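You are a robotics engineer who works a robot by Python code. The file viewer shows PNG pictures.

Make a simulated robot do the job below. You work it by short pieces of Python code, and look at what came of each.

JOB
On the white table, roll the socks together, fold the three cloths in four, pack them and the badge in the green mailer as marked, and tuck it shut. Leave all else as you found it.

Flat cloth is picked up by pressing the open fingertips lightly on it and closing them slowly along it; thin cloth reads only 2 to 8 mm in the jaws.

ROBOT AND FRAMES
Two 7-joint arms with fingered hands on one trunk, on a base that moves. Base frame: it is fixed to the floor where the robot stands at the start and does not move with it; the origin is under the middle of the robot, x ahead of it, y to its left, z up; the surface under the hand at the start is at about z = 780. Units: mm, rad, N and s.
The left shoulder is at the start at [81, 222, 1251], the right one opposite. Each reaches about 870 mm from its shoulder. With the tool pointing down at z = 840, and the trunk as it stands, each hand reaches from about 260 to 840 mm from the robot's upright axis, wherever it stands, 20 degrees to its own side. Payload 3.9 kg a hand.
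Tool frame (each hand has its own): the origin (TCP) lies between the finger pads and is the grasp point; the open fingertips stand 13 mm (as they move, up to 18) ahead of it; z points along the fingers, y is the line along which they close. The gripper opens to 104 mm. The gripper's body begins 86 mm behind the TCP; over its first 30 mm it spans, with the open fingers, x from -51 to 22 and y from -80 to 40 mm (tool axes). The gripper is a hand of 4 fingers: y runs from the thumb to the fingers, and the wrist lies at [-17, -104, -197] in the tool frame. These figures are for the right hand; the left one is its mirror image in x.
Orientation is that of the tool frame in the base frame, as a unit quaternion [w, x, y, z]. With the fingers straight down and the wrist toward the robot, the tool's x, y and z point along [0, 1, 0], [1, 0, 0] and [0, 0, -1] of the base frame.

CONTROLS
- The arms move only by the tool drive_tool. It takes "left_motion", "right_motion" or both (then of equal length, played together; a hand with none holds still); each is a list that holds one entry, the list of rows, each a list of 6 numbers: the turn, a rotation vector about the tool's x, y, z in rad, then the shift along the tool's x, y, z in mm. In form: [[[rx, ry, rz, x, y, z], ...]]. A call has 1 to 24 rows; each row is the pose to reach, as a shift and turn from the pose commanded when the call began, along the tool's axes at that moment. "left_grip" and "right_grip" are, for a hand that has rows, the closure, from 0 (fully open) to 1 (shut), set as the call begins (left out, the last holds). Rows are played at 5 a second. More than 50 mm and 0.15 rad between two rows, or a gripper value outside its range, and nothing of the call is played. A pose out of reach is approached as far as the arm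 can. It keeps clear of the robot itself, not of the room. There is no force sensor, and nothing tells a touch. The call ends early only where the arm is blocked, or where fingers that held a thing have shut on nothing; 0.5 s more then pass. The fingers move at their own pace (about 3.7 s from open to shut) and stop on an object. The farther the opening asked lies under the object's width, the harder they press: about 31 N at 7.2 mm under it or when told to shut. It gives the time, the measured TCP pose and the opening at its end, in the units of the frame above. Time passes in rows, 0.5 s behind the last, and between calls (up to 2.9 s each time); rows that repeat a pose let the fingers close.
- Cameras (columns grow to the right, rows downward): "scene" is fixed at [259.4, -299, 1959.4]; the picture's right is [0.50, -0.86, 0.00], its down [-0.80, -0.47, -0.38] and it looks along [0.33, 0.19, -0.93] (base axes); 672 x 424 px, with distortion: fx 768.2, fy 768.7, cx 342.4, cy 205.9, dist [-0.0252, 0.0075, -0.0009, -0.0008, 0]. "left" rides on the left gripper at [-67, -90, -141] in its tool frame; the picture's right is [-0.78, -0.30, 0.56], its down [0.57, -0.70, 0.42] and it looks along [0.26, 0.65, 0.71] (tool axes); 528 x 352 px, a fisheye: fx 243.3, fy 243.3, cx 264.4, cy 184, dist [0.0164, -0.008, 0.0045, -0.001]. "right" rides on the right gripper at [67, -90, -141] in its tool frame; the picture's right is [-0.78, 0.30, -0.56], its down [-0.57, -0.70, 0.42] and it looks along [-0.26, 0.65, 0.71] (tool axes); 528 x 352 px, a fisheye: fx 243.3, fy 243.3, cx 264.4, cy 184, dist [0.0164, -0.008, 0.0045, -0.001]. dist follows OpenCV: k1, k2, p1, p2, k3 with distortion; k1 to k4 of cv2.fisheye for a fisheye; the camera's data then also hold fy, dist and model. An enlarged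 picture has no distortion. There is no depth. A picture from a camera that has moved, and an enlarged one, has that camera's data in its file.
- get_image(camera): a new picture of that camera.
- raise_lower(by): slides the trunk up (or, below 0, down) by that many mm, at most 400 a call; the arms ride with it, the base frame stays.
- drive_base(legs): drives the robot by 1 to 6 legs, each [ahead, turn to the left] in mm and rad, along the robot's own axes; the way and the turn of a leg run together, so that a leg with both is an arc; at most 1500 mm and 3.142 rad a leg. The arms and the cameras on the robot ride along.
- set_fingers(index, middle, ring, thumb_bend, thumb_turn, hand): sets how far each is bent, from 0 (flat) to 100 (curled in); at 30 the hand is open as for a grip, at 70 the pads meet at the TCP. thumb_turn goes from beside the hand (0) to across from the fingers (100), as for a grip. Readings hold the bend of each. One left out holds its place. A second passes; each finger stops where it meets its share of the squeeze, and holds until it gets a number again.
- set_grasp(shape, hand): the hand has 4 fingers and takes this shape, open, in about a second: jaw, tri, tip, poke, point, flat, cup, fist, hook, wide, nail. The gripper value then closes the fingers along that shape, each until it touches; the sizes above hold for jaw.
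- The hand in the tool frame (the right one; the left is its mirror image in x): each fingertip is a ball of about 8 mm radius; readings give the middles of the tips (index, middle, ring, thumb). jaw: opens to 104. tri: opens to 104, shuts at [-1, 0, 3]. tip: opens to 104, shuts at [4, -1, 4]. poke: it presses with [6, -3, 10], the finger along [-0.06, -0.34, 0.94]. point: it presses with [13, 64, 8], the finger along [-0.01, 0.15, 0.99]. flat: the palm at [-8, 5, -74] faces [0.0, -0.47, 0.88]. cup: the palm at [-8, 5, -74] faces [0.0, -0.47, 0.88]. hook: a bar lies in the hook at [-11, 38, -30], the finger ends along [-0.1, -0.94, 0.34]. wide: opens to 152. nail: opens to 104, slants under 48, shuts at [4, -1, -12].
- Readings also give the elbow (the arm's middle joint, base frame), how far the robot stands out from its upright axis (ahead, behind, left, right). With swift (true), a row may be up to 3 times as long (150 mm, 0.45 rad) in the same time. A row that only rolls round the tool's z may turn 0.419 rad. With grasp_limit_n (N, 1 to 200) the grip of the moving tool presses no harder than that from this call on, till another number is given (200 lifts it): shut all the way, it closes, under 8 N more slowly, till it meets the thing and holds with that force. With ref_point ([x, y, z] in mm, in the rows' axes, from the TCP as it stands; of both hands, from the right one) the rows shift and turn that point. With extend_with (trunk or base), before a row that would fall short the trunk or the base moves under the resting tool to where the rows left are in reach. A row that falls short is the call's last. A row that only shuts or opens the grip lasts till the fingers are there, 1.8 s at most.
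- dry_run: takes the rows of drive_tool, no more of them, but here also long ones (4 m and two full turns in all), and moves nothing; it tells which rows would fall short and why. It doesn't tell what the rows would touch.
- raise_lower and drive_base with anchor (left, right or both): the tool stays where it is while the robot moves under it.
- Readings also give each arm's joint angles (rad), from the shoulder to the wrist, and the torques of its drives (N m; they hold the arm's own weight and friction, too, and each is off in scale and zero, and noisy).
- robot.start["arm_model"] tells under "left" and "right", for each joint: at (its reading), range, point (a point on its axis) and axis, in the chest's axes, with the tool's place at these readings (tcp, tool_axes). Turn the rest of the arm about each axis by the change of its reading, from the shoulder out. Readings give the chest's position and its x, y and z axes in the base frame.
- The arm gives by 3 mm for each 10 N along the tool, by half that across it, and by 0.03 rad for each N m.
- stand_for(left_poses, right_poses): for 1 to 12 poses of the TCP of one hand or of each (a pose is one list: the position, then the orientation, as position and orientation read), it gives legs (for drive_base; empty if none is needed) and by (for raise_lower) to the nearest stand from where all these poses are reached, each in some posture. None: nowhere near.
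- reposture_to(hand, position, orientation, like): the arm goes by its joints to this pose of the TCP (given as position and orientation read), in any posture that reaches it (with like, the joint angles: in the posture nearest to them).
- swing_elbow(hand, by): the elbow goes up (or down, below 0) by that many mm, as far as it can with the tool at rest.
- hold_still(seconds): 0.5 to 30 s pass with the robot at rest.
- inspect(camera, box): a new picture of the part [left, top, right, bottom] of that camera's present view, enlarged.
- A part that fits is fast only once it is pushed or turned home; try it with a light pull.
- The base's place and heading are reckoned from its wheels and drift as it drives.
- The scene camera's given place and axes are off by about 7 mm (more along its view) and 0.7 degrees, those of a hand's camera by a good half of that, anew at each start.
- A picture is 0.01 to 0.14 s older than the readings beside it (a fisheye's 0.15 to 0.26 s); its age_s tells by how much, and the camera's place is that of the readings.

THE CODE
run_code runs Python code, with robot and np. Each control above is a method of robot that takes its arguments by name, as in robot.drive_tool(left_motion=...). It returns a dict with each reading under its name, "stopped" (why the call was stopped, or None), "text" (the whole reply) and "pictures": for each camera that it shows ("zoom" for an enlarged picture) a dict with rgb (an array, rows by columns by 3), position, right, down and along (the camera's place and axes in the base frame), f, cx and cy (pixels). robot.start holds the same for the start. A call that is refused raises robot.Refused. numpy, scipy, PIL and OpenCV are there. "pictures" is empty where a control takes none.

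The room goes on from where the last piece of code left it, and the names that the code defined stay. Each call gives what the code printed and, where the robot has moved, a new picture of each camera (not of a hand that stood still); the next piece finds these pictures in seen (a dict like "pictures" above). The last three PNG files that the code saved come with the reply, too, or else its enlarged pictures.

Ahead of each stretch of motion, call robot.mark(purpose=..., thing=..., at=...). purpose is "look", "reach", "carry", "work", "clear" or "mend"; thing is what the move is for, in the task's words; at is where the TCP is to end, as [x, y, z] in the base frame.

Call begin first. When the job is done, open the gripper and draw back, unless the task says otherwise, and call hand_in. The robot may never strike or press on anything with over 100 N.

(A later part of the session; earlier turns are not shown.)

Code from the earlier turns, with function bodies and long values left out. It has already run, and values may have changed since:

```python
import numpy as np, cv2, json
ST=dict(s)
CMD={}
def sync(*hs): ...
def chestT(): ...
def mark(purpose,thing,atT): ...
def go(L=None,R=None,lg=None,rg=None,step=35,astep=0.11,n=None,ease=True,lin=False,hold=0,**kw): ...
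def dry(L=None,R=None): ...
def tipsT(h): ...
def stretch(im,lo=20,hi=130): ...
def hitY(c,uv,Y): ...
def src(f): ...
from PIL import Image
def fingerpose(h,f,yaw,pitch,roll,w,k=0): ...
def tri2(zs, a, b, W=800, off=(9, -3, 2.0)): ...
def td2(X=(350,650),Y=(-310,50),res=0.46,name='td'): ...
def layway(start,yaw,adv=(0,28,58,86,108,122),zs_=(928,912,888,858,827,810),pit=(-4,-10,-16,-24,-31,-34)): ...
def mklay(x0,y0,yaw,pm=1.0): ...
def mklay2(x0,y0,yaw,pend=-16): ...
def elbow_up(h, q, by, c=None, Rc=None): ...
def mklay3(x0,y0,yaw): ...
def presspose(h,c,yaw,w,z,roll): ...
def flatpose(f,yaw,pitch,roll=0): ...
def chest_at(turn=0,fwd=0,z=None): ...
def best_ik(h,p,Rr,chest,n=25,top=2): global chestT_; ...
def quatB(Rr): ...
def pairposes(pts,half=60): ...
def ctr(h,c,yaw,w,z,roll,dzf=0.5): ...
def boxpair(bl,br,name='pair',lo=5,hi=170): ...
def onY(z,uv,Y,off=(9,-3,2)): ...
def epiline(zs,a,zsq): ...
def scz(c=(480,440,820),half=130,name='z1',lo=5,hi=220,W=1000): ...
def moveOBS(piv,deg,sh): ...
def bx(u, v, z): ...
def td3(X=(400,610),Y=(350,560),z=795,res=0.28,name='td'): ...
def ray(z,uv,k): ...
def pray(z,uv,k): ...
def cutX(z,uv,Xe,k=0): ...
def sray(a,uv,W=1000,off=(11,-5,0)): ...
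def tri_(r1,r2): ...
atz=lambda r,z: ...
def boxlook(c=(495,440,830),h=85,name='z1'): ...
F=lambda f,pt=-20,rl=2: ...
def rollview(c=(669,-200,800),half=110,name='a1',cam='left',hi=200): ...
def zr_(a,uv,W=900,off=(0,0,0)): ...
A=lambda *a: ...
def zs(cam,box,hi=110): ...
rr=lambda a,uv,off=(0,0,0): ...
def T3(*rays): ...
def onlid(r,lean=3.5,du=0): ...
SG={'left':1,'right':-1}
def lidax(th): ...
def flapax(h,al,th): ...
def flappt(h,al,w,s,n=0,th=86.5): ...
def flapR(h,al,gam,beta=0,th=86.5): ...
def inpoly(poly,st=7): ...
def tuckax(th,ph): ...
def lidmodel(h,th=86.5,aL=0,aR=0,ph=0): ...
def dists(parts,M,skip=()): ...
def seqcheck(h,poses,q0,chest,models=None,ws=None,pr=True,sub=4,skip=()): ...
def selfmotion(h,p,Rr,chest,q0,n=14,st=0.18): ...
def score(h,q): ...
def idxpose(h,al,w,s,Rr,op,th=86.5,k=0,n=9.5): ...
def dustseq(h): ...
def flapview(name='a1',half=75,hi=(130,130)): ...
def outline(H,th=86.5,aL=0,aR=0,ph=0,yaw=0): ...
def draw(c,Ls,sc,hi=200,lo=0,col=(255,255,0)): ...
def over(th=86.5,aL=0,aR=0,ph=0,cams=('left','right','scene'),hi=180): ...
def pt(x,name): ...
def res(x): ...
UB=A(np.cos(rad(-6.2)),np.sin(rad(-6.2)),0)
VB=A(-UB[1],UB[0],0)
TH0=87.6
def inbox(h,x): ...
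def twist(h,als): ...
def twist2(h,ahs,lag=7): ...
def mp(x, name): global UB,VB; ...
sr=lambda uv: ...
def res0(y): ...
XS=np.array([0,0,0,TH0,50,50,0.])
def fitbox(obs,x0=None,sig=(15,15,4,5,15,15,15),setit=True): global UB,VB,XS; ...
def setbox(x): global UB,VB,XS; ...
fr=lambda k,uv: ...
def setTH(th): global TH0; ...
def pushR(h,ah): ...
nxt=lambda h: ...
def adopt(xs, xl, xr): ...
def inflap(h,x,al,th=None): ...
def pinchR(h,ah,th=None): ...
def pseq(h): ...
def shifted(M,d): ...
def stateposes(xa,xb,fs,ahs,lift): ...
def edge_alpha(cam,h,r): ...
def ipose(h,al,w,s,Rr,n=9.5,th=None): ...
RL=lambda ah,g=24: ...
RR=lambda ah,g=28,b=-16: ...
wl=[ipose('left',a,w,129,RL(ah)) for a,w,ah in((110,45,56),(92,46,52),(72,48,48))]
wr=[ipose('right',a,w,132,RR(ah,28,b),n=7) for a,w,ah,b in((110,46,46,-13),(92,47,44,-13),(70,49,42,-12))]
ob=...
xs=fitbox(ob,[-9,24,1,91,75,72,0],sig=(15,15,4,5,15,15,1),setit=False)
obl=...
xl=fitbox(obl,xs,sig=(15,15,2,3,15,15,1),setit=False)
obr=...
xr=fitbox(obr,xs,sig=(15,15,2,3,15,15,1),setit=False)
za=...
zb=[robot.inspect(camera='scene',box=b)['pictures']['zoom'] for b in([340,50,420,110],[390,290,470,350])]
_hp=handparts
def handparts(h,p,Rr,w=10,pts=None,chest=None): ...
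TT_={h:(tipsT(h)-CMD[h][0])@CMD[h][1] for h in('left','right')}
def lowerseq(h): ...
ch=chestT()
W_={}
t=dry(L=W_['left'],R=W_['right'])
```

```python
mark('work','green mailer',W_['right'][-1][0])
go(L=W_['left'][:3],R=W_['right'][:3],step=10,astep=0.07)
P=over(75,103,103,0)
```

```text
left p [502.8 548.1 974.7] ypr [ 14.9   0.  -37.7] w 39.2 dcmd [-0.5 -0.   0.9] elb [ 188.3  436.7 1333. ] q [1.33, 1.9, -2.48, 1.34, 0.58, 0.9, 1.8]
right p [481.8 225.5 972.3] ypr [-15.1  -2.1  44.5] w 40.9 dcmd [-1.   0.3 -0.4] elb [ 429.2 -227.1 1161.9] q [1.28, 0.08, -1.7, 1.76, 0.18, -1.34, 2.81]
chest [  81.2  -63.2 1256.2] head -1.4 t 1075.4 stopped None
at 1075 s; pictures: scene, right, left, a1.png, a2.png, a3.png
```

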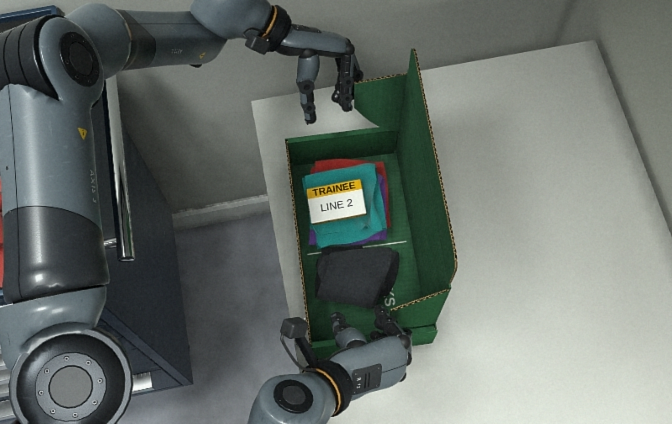

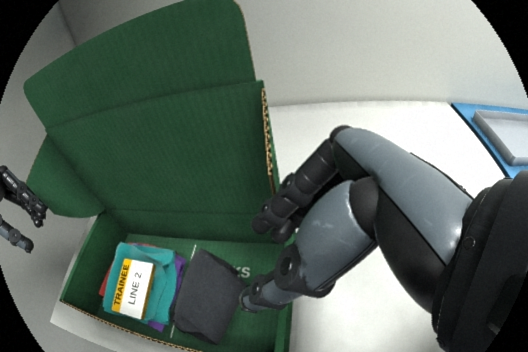

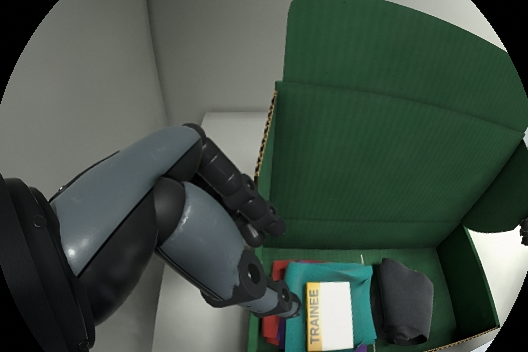

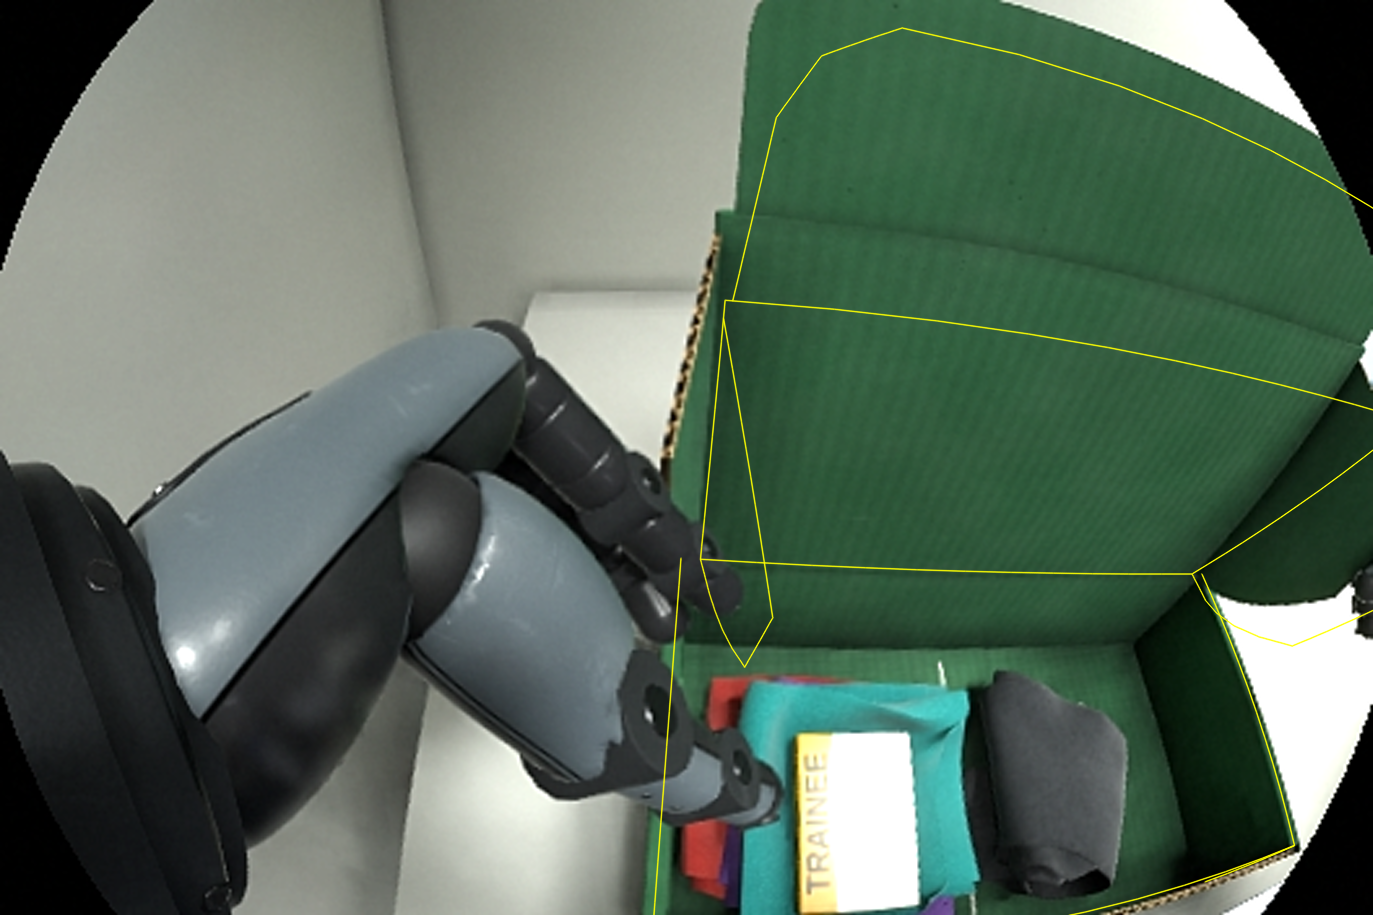

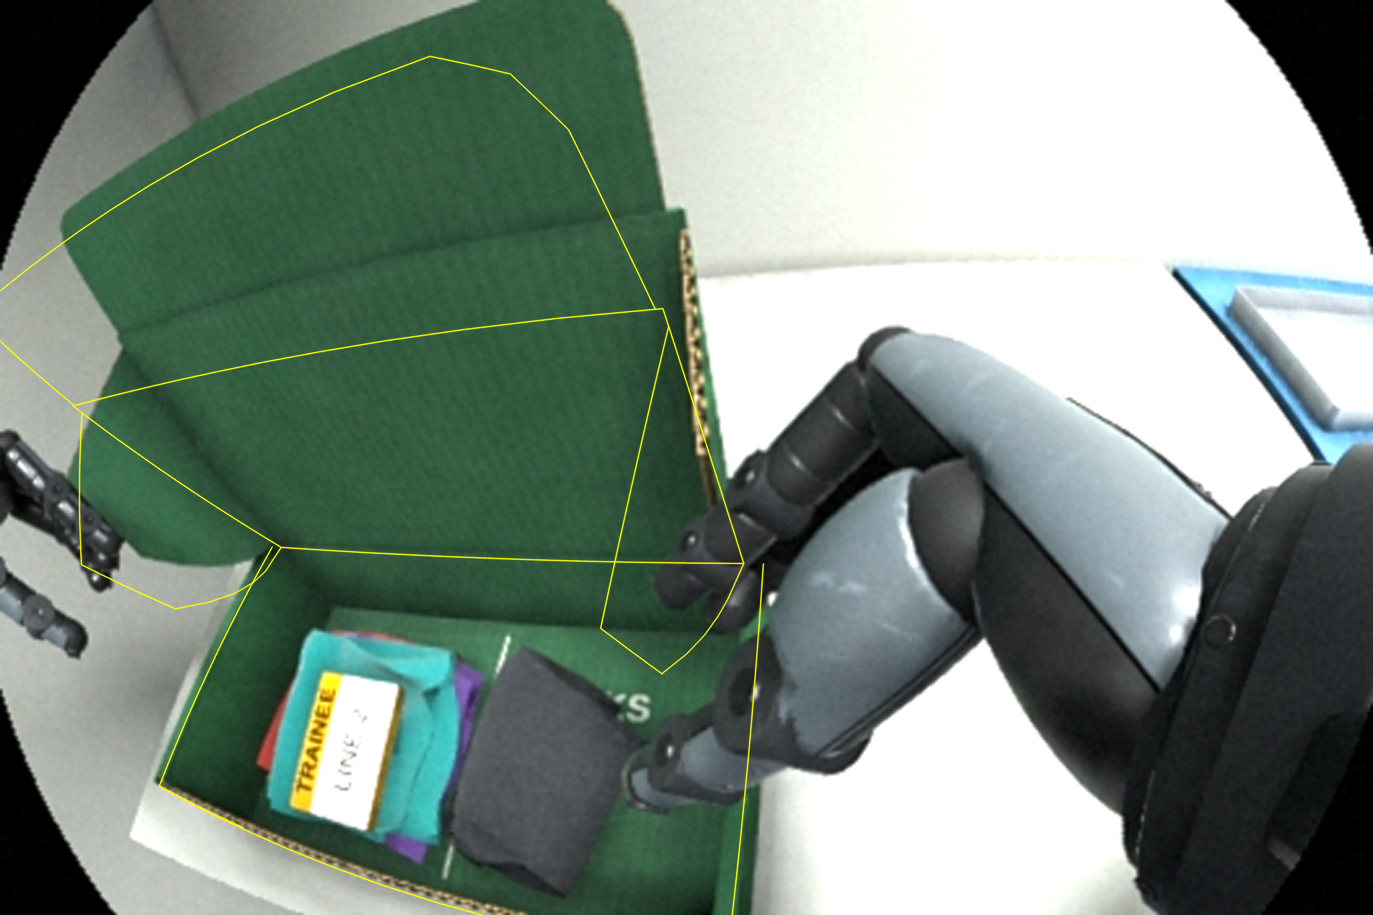

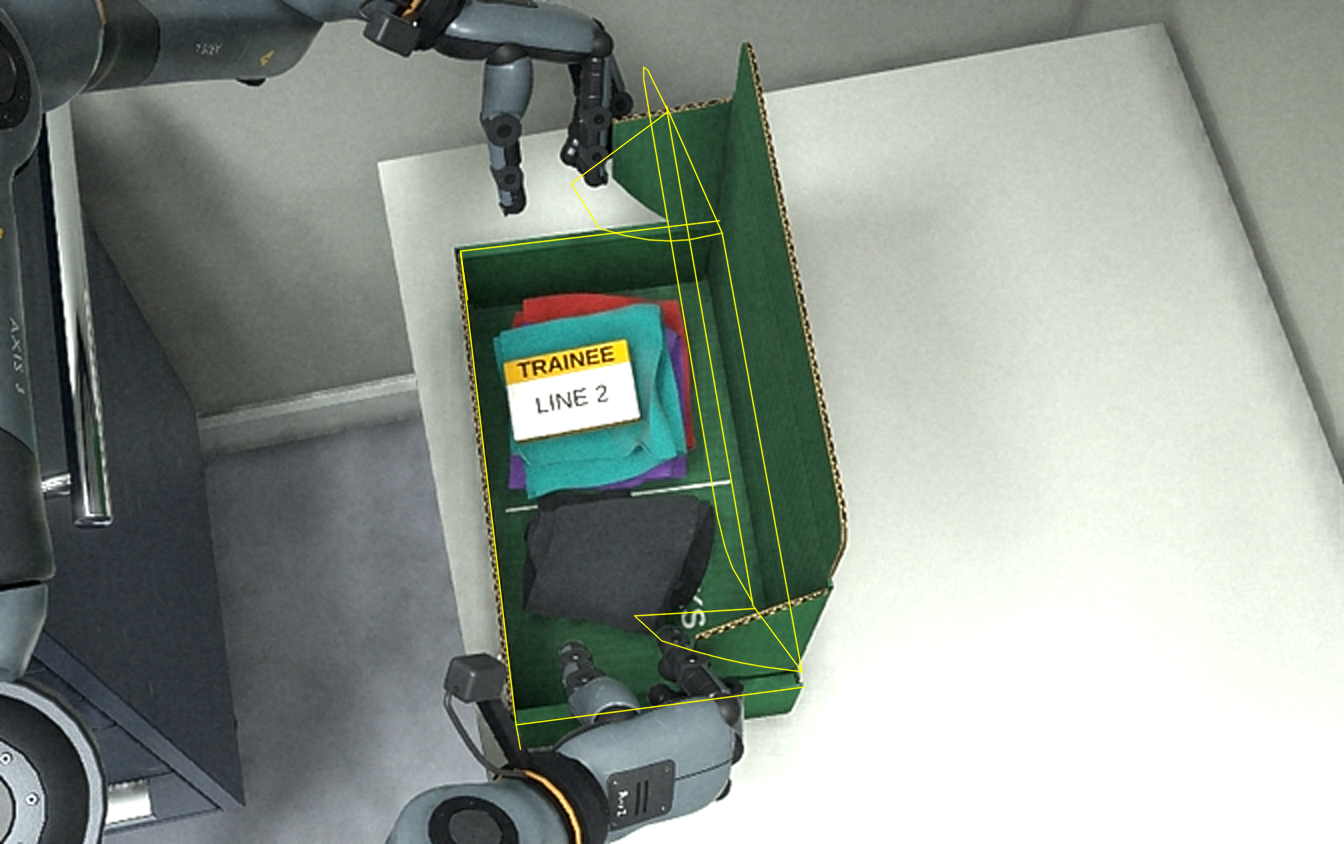

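```python
ob=[('scene',n,sr(uv)) for n,uv in [('Lwallf',(455,249)),('Rcrease',(829,586)),('Ldtop',(614,121)),('Ldlow',(612,180)),('Lnotch',(732,100)),('Llinef',(506,511)),('Llineb',(731,482)),('Lfloorb',(706,279)),('Ltop',(751,47)),('Rwallb',(801,686)),('Rdtop',(696,637))]]
xs=fitbox(ob,[-11,24,1,88,80,82,0],sig=(15,15,4,5,15,15,1),setit=False)
obl=[('left',n,fr('left',uv)) for n,uv in [('Lnotch',(717,236)),('Lcrease',(717,212)),('Rcrease',(1363,347)),('Rfloorb',(1133,642)),('Ldtop',(667,458)),('Llineb',(941,662)),('Rwallf',(1298,849))]]
xl=fitbox(obl,xs,sig=(15,15,2,3,15,15,1),setit=False)
obr=[('right',n,fr('right',uv)) for n,uv in [('Rnotch',(685,231)),('Rcrease',(683,209)),('Rdtop',(702,454)),('Lcrease',(118,336)),('Lfloorb',(333,608)),('Llineb',(508,637)),('Lwallf',(156,781))]]
xr=fitbox(obr,xs,sig=(15,15,2,3,15,15,1),setit=False)
adopt(xs,xl,xr); sync()
for h,a in(('left',XS[4]),('right',XS[5])):
    print(h,[inflap(h,t,a) for t in tipsT(h)],np.round((tipsT(h)-CMD[h][0])@CMD[h][1]).tolist(),dists(handparts(h,*CMD[h],(2,80)),lidmodel(h,*XS[3:7])))
zb=[robot.inspect(camera='scene',box=b)['pictures']['zoom'] for b in([320,50,420,130],[360,290,460,370])]
Image.fromarray(np.hstack([cv2.resize(stretch(z['rgb'],0,130),(800,502),interpolation=cv2.INTER_CUBIC) for z in zb])).save('a2.png')
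za=[robot.inspect(camera=h,box=b)['pictures']['zoom'] for h,b in(('left',[205,150,315,260]),('right',[220,150,330,260]))]
Image.fromarray(np.hstack([cv2.resize(stretch(z['rgb'],0,130),(800,800),interpolation=cv2.INTER_CUBIC) for z in za])).save('a1.png')
print({k:v for k,v in ST.items() if 'bend' in k or 'finger' in k})
```

```text
dx dy yaw th aL aR ph [-10.9  24.8   1.1  89.2  84.3  84.5  -0.2] [('s:Lwallf', 0.1), ('s:Rcrease', 2.0), ('s:Ldtop', 1.3), ('s:Ldlow', 1.1), ('s:Lnotch', 2.1), ('s:Llinef', 0.7), ('s:Llineb', 0.8), ('s:Lfloorb', 0.6), ('s:Ltop', 2.1), ('s:Rwallb', 0.7), ('s:Rdtop', 0.0)]
dx dy yaw th aL aR ph [-14.3  25.2   1.5  90.5  81.   84.5  -0.2] [('l:Lnotch', 0.9), ('l:Lcrease', 0.5), ('l:Rcrease', 0.1), ('l:Rfloorb', 0.5), ('l:Ldtop', 0.2), ('l:Llineb', 0.7), ('l:Rwallf', 0.4)]
dx dy yaw th aL aR ph [-8.4 25.1  0.5 90.3 84.3 81.4 -0.2] [('r:Rnotch', 1.0), ('r:Rcrease', 0.1), ('r:Rdtop', 0.5), ('r:Lcrease', 0.1), ('r:Lfloorb', 0.5), ('r:Llineb', 0.6), ('r:Lwallf', 0.2)]
[-10.9  24.8   1.1  89.2  84.3  84.5  -0.2] {'right': array([590., 379., 862.]), 'left': array([581., 376., 864.]), 'scene': array([592., 391., 855.])} {'left': 0, 'right': 0, 'scene': np.float64(1.7638166911990294)}
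left [[86.0, 113.0, -11.0], [90.0, 103.0, 4.0], [102.0, 95.0, 15.0], [138.0, 107.0, -26.0]] [[-7.0, 2.0, 5.0], [11.0, 5.0, 3.0], [29.0, 0.0, 0.0], [4.0, -50.0, 3.0]] {'lid': (58, 'index2'), 'dustL': (-8, 'index2'), 'dustR': (311, 'thumbtip'), 'tuck': (71, 'index2'), 'box': (86, 'ring')}
right [[87.0, 114.0, -13.0], [90.0, 102.0, 1.0], [99.0, 91.0, 13.0], [143.0, 108.0, -16.0]] [[7.0, 3.0, 4.0], [-11.0, 5.0, 2.0], [-29.0, 0.0, 0.0], [-7.0, -51.0, 1.0]] {'lid': (54, 'index2'), 'dustL': (314, 'index'), 'dustR': (-8, 'index2'), 'tuck': (70, 'index2'), 'box': (81, 'ring')}
{'left_bend': [70.0, 71.0, 72.0, 39.0, 100.0], 'left_fingertips': [[-6.9, 2.2, 4.6], [11.1, 5.1, 2.5], [28.6, 0.2, 0.1], [4.2, -50.4, 3.3]], 'right_bend': [69.0, 71.0, 72.0, 38.0, 100.0], 'right_fingertips': [[7.2, 3.4, 4.0], [-10.8, 5.0, 1.9], [-28.8, 0.2, 0.5], [-6.8, -50.9, 1.5]]}
at 1075 s; pictures: a2.png, a1.png
```

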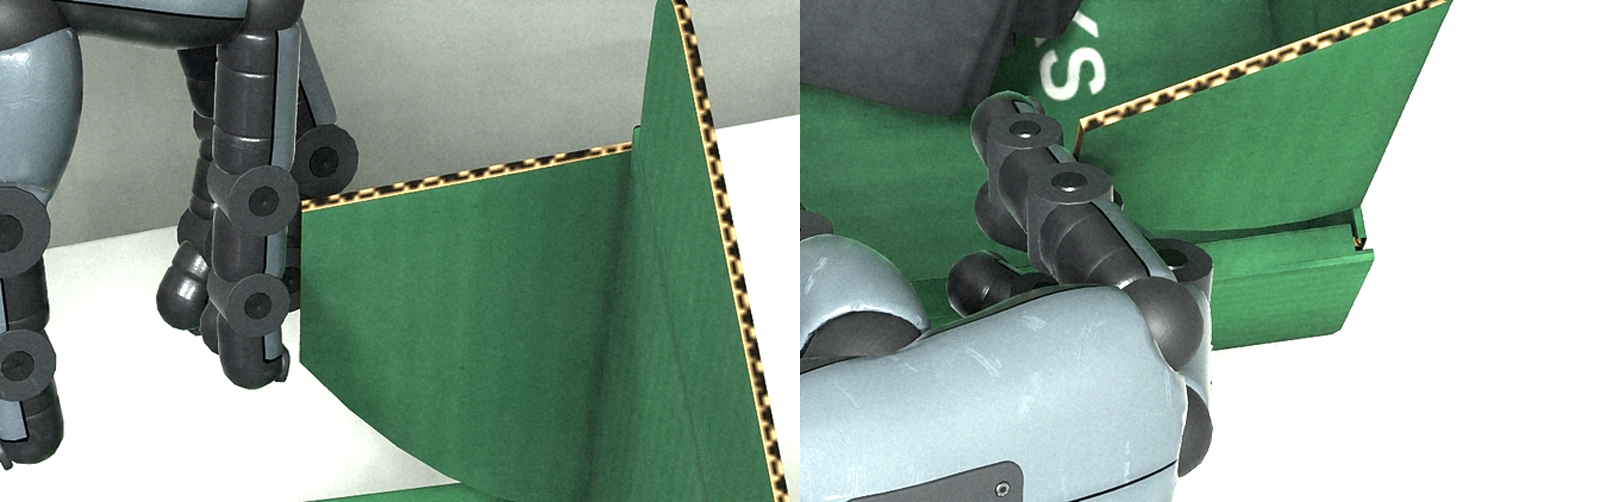

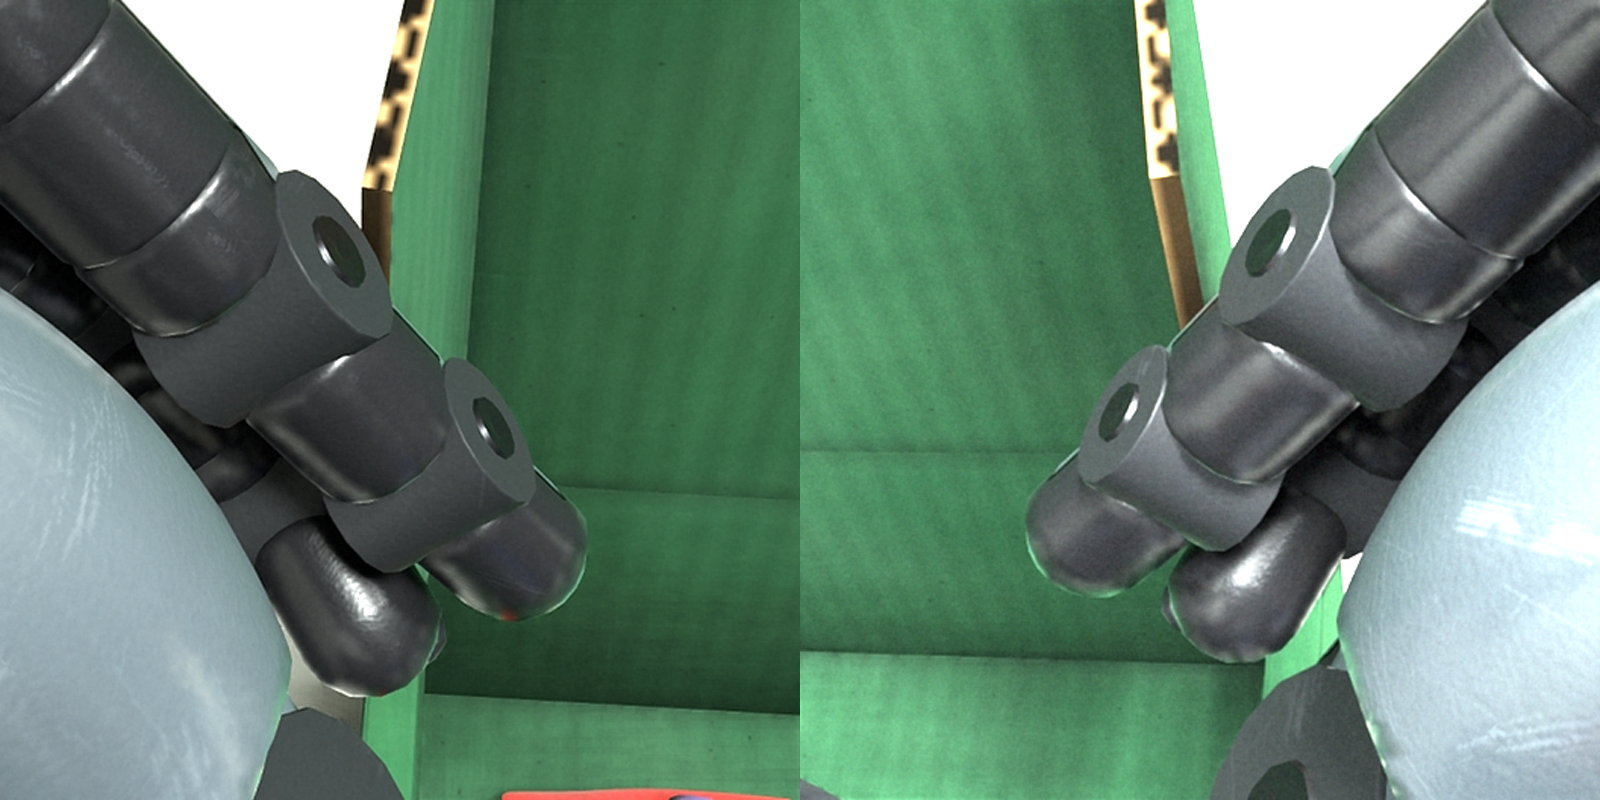

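```python
setTH(89.7)
W_={h:[(CMD[h][0]-16*UB+SG[h]*22*VB+[0,0,6],CMD[h][1]),(CMD[h][0]-12*UB+SG[h]*62*VB+[0,0,14],CMD[h][1])] for h in('left','right')}
t=dry(L=W_['left'],R=W_['right'])
if 'every row' in t:
    mark('mend','green mailer',W_['right'][-1][0])
    go(L=W_['left'],R=W_['right'],step=16)
    P=over(TH0,70,70,0)
```

```text
every row is in reach
left fingertips at the last pose, as now bent (base frame): [[784.0, 24.0, 989.0], [795.0, 35.0, 979.0], [800.0, 51.0, 970.0], [745.0, 61.0, 984.0]]
right fingertips at the last pose, as now bent (base frame): [[439.0, -238.0, 988.0], [427.0, -246.0, 976.0], [412.0, -247.0, 965.0], [405.0, -195.0, 981.0]]
left p [496.1 610.9 987.6] ypr [ 14.9   0.  -37.7] w 38.9 dcmd [-0.3 -0.  -1.1] elb [ 215.9  440.5 1299.9] q [0.92, 1.75, -2.2, 0.99, 0.68, 1.14, 1.87]
right p [464.6 164.9 986.3] ypr [-15.3  -2.1  44.9] w 41.4 dcmd [ 0.4  0.1 -0. ] elb [ 411.9 -292.2 1116. ] q [1.05, 0.25, -1.63, 2.0, 0.0, -1.45, 2.65]
chest [  80.9  -62.9 1256.7] head -1.4 t 1077.3 stopped None
at 1077 s; pictures: scene, right, left, a1.png, a2.png, a3.png
```

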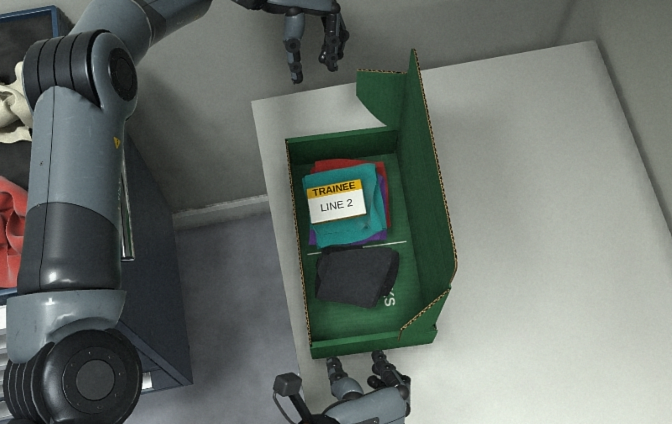

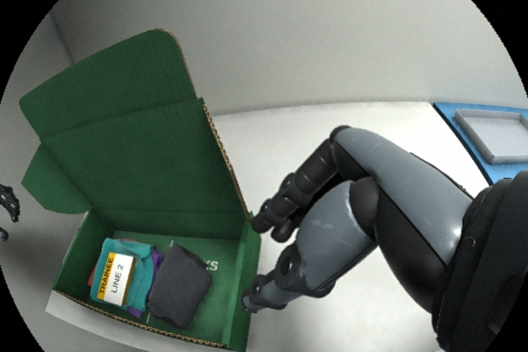

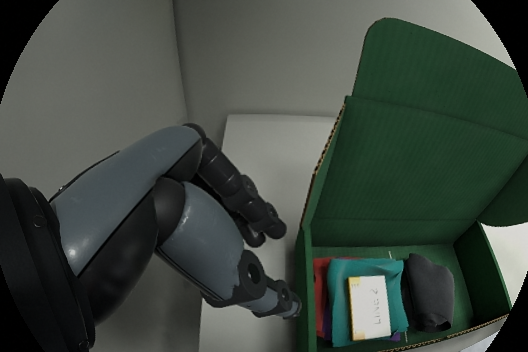

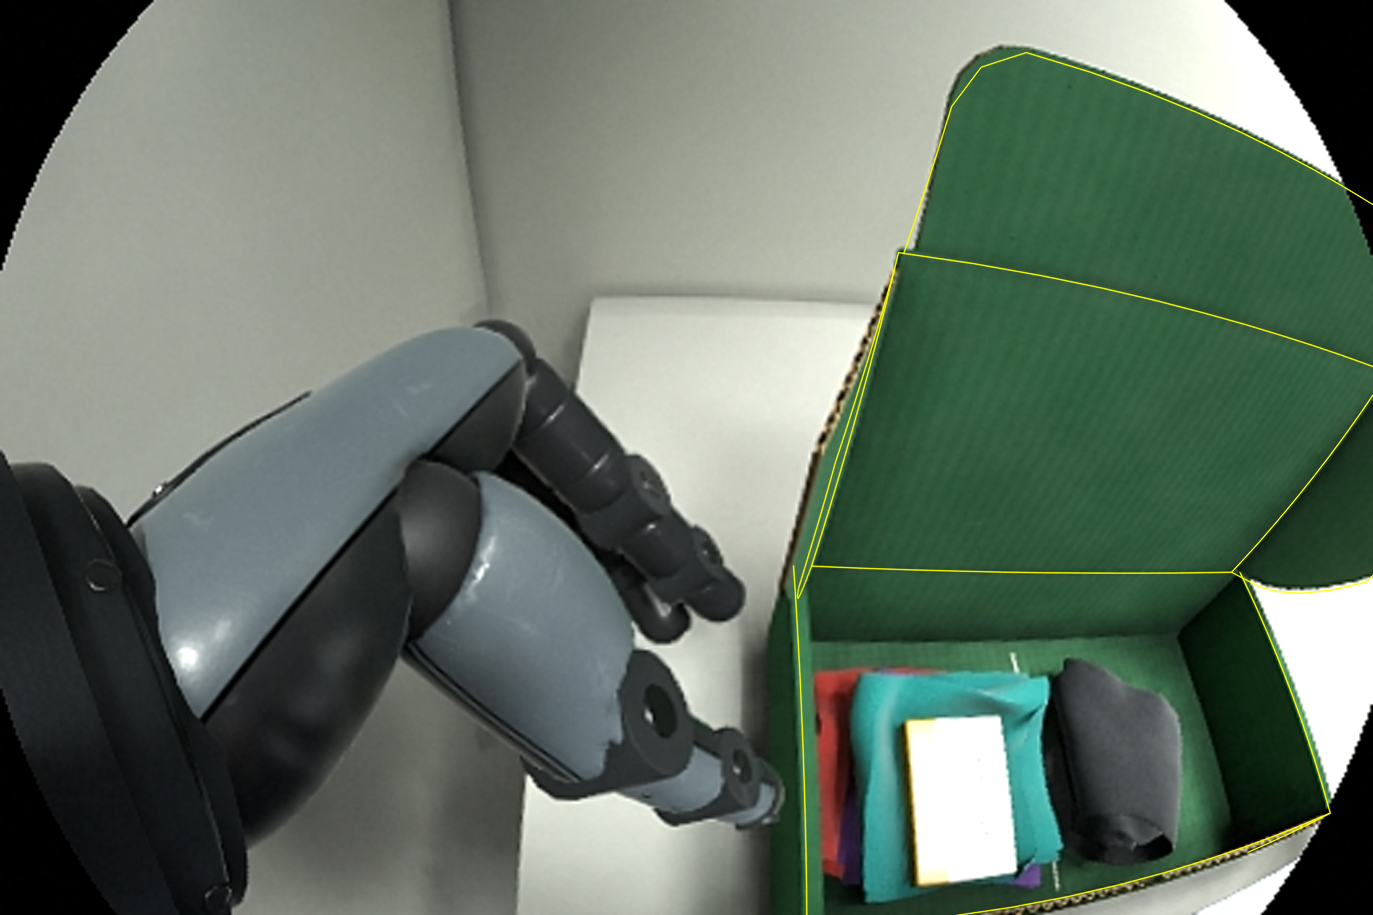

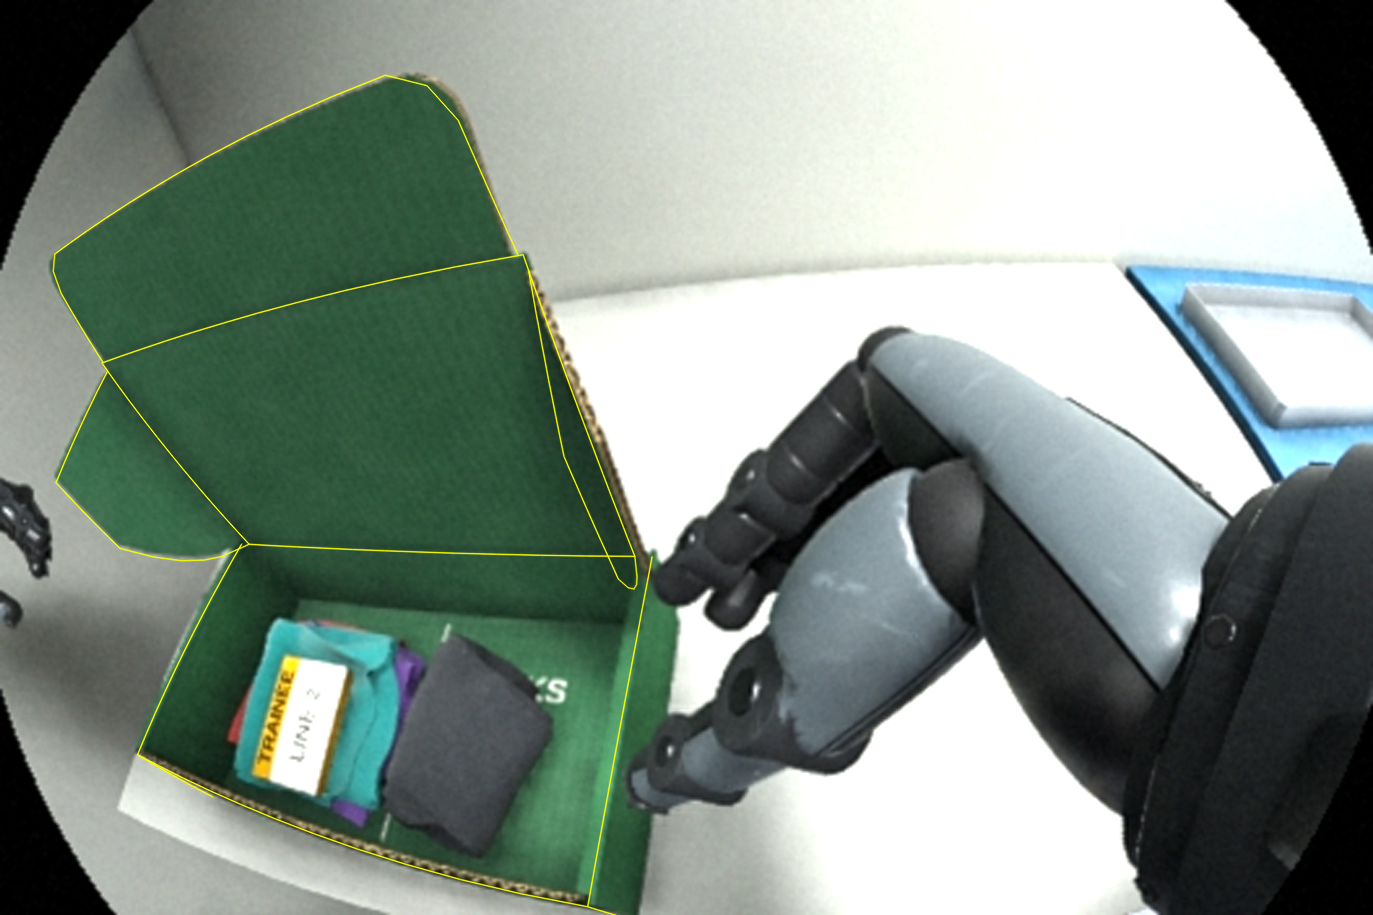

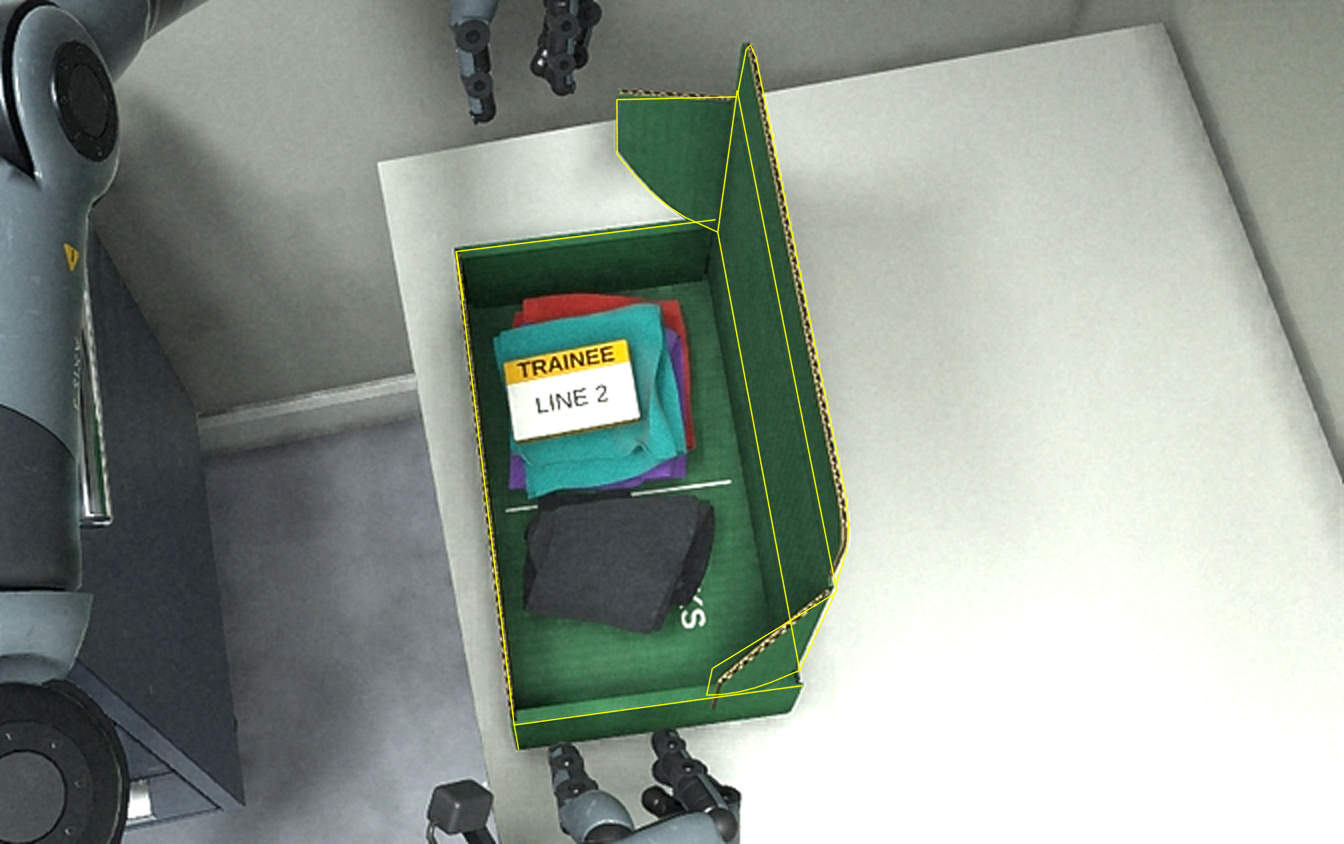

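```python
ob=[('scene',n,sr(uv)) for n,uv in [('Lwallf',(455,249)),('Rcrease',(831,586)),('Ldtop',(619,93)),('Ldlow',(616,150)),('Lnotch',(734,100)),('Llinef',(506,511)),('Llineb',(731,482)),('Lfloorb',(706,279)),('Ltop',(753,47)),('Rwallb',(801,686)),('Rdtop',(719,682)),('Rfootf',(518,749))]]
xs=fitbox(ob,[-11,24,1,89,66,62,0],sig=(15,15,4,5,15,15,1),setit=False); XS[3:7]=xs[3:7]; setTH(xs[3]+0.5)
def Lseq(gam=22,be=-6):
    S=[(66,66,TH0),(82,72,TH0),(98,76,TH0-2),(100,76,75),(100,76,60),(97,74,46)]
    return [(flappt('left',a,57,132,0,th),flapR('left',ah,gam,be,th)) for a,ah,th in S],[(a,th) for a,ah,th in S]
ch=chestT()
for gam,be in((22,-6),(30,-12)):
    w,St=Lseq(gam,be); print(gam,be)
    pre=[CMD['left'],(flappt('left',66,75,175,0),flapR('left',55,gam+4,be))]
    seqcheck('left',pre+w,ST['left_joint angles'],ch,[lidmodel('left',TH0,66,62,0)]*2+[lidmodel('left',th,a,a,0) for a,th in St],[(2,80),50,50]+[6]*5,skip=('index','middle','thumbtip'))
    t=dry(L=pre[1:]+w)
```

```text
dx dy yaw th aL aR ph [-10.9  24.7   1.   89.5  67.4  62.9  -0.1] [('s:Lwallf', 0.1), ('s:Rcrease', 1.9), ('s:Ldtop', 0.9), ('s:Ldlow', 0.7), ('s:Lnotch', 2.1), ('s:Llinef', 0.7), ('s:Llineb', 0.8), ('s:Lfloorb', 0.7), ('s:Ltop', 2.1), ('s:Rwallb', 0.7), ('s:Rdtop', 0.0), ('s:Rfootf', 0.4)]
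22 -6
0 [496. 611. 989.] [ 15.   0. -38.] err 0 mg 0.36 3 [0.92, 1.75, -2.2, 0.99, 0.68, 1.14, 1.87] {'dustL': (33, 'index2')}
1 [ 530.  572. 1039.] [ 47.  -5. -26.] err 0 mg 0.09 7 [0.91, 2.17, -1.74, 1.59, -0.25, 0.35, 2.91] {'dustL': (35, 'ring')}
2 [546. 563. 996.] [ 59.  -6. -22.] err 0 mg 0.03 7 [-0.11, 2.18, -0.9, 1.69, 0.05, 0.06, 2.97] {'dustL': (25, 'thumb2')}
3 [540. 548. 996.] [ 65.  -6. -22.] err 0 mg 0.03 7 [-0.17, 2.26, -0.86, 1.82, 0.2, -0.06, 2.97] {'dustL': (7, 'thumb2')}
4 [534. 533. 994.] [ 68.  -5. -24.] err 0 mg 0.03 7 [-0.03, 2.26, -0.97, 1.94, 0.23, -0.18, 2.97] {'lid': (35, 'index2'), 'dustL': (4, 'thumb2')}
5 [507. 534. 977.] [ 68.  -1. -37.] err 0 mg 0.03 7 [1.6, 2.31, -2.5, 1.91, -0.27, -0.23, 2.97] {'lid': (34, 'index2'), 'dustL': (4, 'thumb2')}
6 [480. 536. 950.] [ 68.   3. -51.] err 80 mg 0.03 2 [1.7, 2.54, -2.54, 1.96, -0.39, -0.15, 2.97] {'lid': (34, 'index2'), 'dustL': (4, 'thumb2')}
7 [463. 540. 920.] [ 68.   8. -64.] err 164 mg 0.03 2 [1.72, 2.54, -2.54, 1.94, -0.35, -0.13, 2.97] {'lid': (35, 'index2'), 'dustL': (4, 'thumb2'), 'tuck': (26, 'wrist'), 'box': (21, 'ring')}
left hand would fall short: row 6, 7 (row 6: joint 3, 7 at its end (1 is at the shoulder); short by 34.0 mm and 0.244 rad; another posture of the arm reaches the last pose; with extend_with the robot looks for a place from which the rows are in reach)
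left fingertips at the last pose, as now bent (base frame): [[715.0, 4.0, 924.0], [717.0, 15.0, 909.0], [712.0, 24.0, 894.0], [665.0, -7.0, 907.0]]
30 -12
0 [496. 611. 989.] [ 15.   0. -38.] err 0 mg 0.36 3 [0.92, 1.75, -2.2, 0.99, 0.68, 1.14, 1.87] {'dustL': (33, 'index2')}
1 [ 530.  572. 1039.] [ 43. -10. -35.] err 0 mg 0.29 7 [1.1, 2.12, -1.95, 1.49, -0.0, 0.52, 2.71] {'dustL': (31, 'ring')}
2 [546. 563. 996.] [ 55. -10. -31.] err 0 mg 0.03 7 [0.84, 2.06, -1.74, 1.59, -0.11, 0.25, 2.97] {'dustL': (23, 'thumb2')}
3 [540. 548. 996.] [ 61. -10. -31.] err 0 mg 0.03 7 [0.47, 2.13, -1.43, 1.74, 0.05, 0.1, 2.97] {'dustL': (4, 'thumb2')}
4 [534. 533. 994.] [ 64. -10. -32.] err 0 mg 0.04 7 [0.68, 2.16, -1.62, 1.86, 0.07, -0.03, 2.96] {'lid': (35, 'index2'), 'dustL': (1, 'thumb2')}
5 [507. 534. 977.] [ 63.  -5. -45.] err 25 mg 0.03 3 [1.71, 2.4, -2.54, 1.84, -0.3, -0.01, 2.97] {'lid': (35, 'index2'), 'dustL': (1, 'thumb2')}
6 [480. 536. 950.] [ 62.   1. -59.] err 105 mg 0.03 2 [1.76, 2.54, -2.54, 1.87, -0.34, 0.03, 2.97] {'lid': (35, 'index2'), 'dustL': (1, 'thumb2')}
7 [463. 540. 920.] [ 62.   7. -71.] err 0 mg 0.04 3 [1.04, 1.67, -2.53, 1.74, 1.98, 1.34, 1.28] {'lid': (35, 'index2'), 'dustL': (1, 'thumb2'), 'box': (19, 'ring')}
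left hand would fall short: row 5, 6, 7 (row 5: joint 3, 7 at its end (1 is at the shoulder); short by 10.0 mm and 0.07 rad; another posture of the arm reaches the last pose; with extend_with the robot looks for a place from which the rows are in reach)
left fingertips at the last pose, as now bent (base frame): [[714.0, 5.0, 925.0], [718.0, 12.0, 909.0], [714.0, 20.0, 892.0], [663.0, -2.0, 909.0]]
at 1077 s; pictures: scene
```

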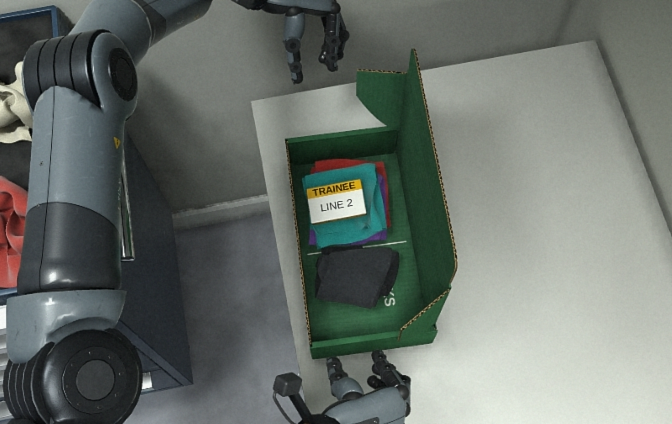

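```python
def Lseq(g0=48,g1=64,be=-4,sp=126):
    S=[(67,66,TH0),(82,72,TH0),(98,76,TH0-2),(100,76,75),(100,76,60),(97,75,46)]
    out=[]
    for a,ah,th in S:
        f=(90-th)/44; gw=g0+(g1-g0)*f
        out.append((flappt('left',a,56,sp,0,th),flapR('left',ah,gw-(90-th),be,th)))
    return out,[(a,th) for a,ah,th in S]
for g0,g1,be in((48,64,-4),(58,68,-4)):
    w,St=Lseq(g0,g1,be); print(g0,g1,be)
    pre=[CMD['left'],(flappt('left',67,100,160,0),flapR('left',50,g0+2,be))]
    seqcheck('left',pre+w,ST['left_joint angles'],ch,[lidmodel('left',TH0,67,62,0)]*2+[lidmodel('left',th,a,a,0) for a,th in St],[(2,80),50,50]+[6]*5,skip=('index','middle','thumbtip'),sub=8)
    t=dry(L=pre[1:]+w)
```

```text
48 64 -4
0 [496. 611. 989.] [ 15.   0. -38.] err 0 mg 0.36 3 [0.92, 1.75, -2.2, 0.99, 0.68, 1.14, 1.87] {'dustL': (34, 'index2')}
1 [ 507.  583. 1024.] [ 42.  -3. -50.] err 0 mg 0.44 3 [1.06, 2.09, -2.13, 1.58, 0.84, 0.66, 1.97] {'dustL': (35, 'index2')}
2 [546. 562. 990.] [ 58.  -3. -48.] err 0 mg 0.39 3 [1.38, 2.12, -2.18, 1.84, 1.95, 0.16, 0.97] {'dustL': (24, 'ring')}
3 [541. 548. 990.] [ 64.  -3. -48.] err 0 mg 0.19 5 [1.02, 2.12, -1.77, 1.89, 2.67, 0.19, 0.4] {'dustL': (5, 'ring')}
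4 [535. 533. 988.] [ 68.  -2. -49.] err 0 mg 0.03 5 [0.81, 2.14, -1.58, 1.98, 2.83, 0.31, 0.33] {'dustL': (3, 'thumb2')}
5 [509. 534. 971.] [ 68.   1. -53.] err 0 mg 0.42 5 [0.86, 2.12, -1.79, 2.05, 2.44, 0.53, 0.65] {'lid': (37, 'index2'), 'dustL': (3, 'thumb2')}
6 [484. 536. 946.] [ 69.   5. -58.] err 0 mg 0.48 4 [0.81, 2.02, -1.92, 2.03, 2.25, 0.82, 0.83] {'lid': (35, 'index2'), 'dustL': (4, 'thumb2')}
7 [468. 540. 916.] [ 70.   9. -62.] err 0 mg 0.57 3 [0.73, 1.86, -2.0, 1.93, 2.18, 1.08, 0.93] {'lid': (34, 'index2'), 'dustL': (5, 'thumb2'), 'box': (18, 'ring')}
every row is in reach
left fingertips at the last pose, as now bent (base frame): [[718.0, 1.0, 921.0], [720.0, 11.0, 906.0], [714.0, 21.0, 891.0], [669.0, -13.0, 904.0]]
58 68 -4
0 [496. 611. 989.] [ 15.   0. -38.] err 0 mg 0.36 3 [0.92, 1.75, -2.2, 0.99, 0.68, 1.14, 1.87] {'dustL': (34, 'index2')}
1 [ 507.  583. 1024.] [ 41.  -2. -60.] err 0 mg 0.41 3 [0.99, 2.0, -2.15, 1.51, 1.04, 0.88, 1.92] {'dustL': (36, 'index2')}
2 [546. 562. 990.] [ 57.  -2. -58.] err 0 mg 0.45 3 [1.14, 2.03, -2.12, 1.8, 1.69, 0.49, 1.36] {'dustL': (24, 'ring')}
3 [541. 548. 990.] [ 63.  -2. -58.] err 0 mg 0.47 2 [1.18, 2.09, -2.08, 1.92, 2.08, 0.43, 1.01] {'dustL': (5, 'ring')}
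4 [535. 533. 988.] [ 67.  -2. -58.] err 0 mg 0.45 2 [1.17, 2.12, -2.04, 2.0, 2.35, 0.47, 0.77] {'dustL': (2, 'thumb2')}
5 [509. 534. 971.] [ 68.   2. -61.] err 0 mg 0.42 3 [1.13, 2.08, -2.15, 2.02, 2.19, 0.68, 0.89] {'lid': (39, 'index2'), 'dustL': (2, 'thumb2')}
6 [484. 536. 946.] [ 69.   5. -64.] err 0 mg 0.31 3 [1.07, 1.96, -2.26, 1.98, 2.13, 0.94, 0.97] {'lid': (36, 'index2'), 'dustL': (3, 'thumb2')}
7 [468. 540. 916.] [ 70.   9. -66.] err 0 mg 0.25 3 [0.97, 1.78, -2.32, 1.88, 2.15, 1.2, 1.03] {'lid': (35, 'index2'), 'dustL': (4, 'thumb2'), 'box': (17, 'ring')}
every row is in reach
left fingertips at the last pose, as now bent (base frame): [[718.0, 1.0, 921.0], [720.0, 10.0, 906.0], [715.0, 19.0, 890.0], [669.0, -13.0, 904.0]]
at 1077 s; pictures: scene
```

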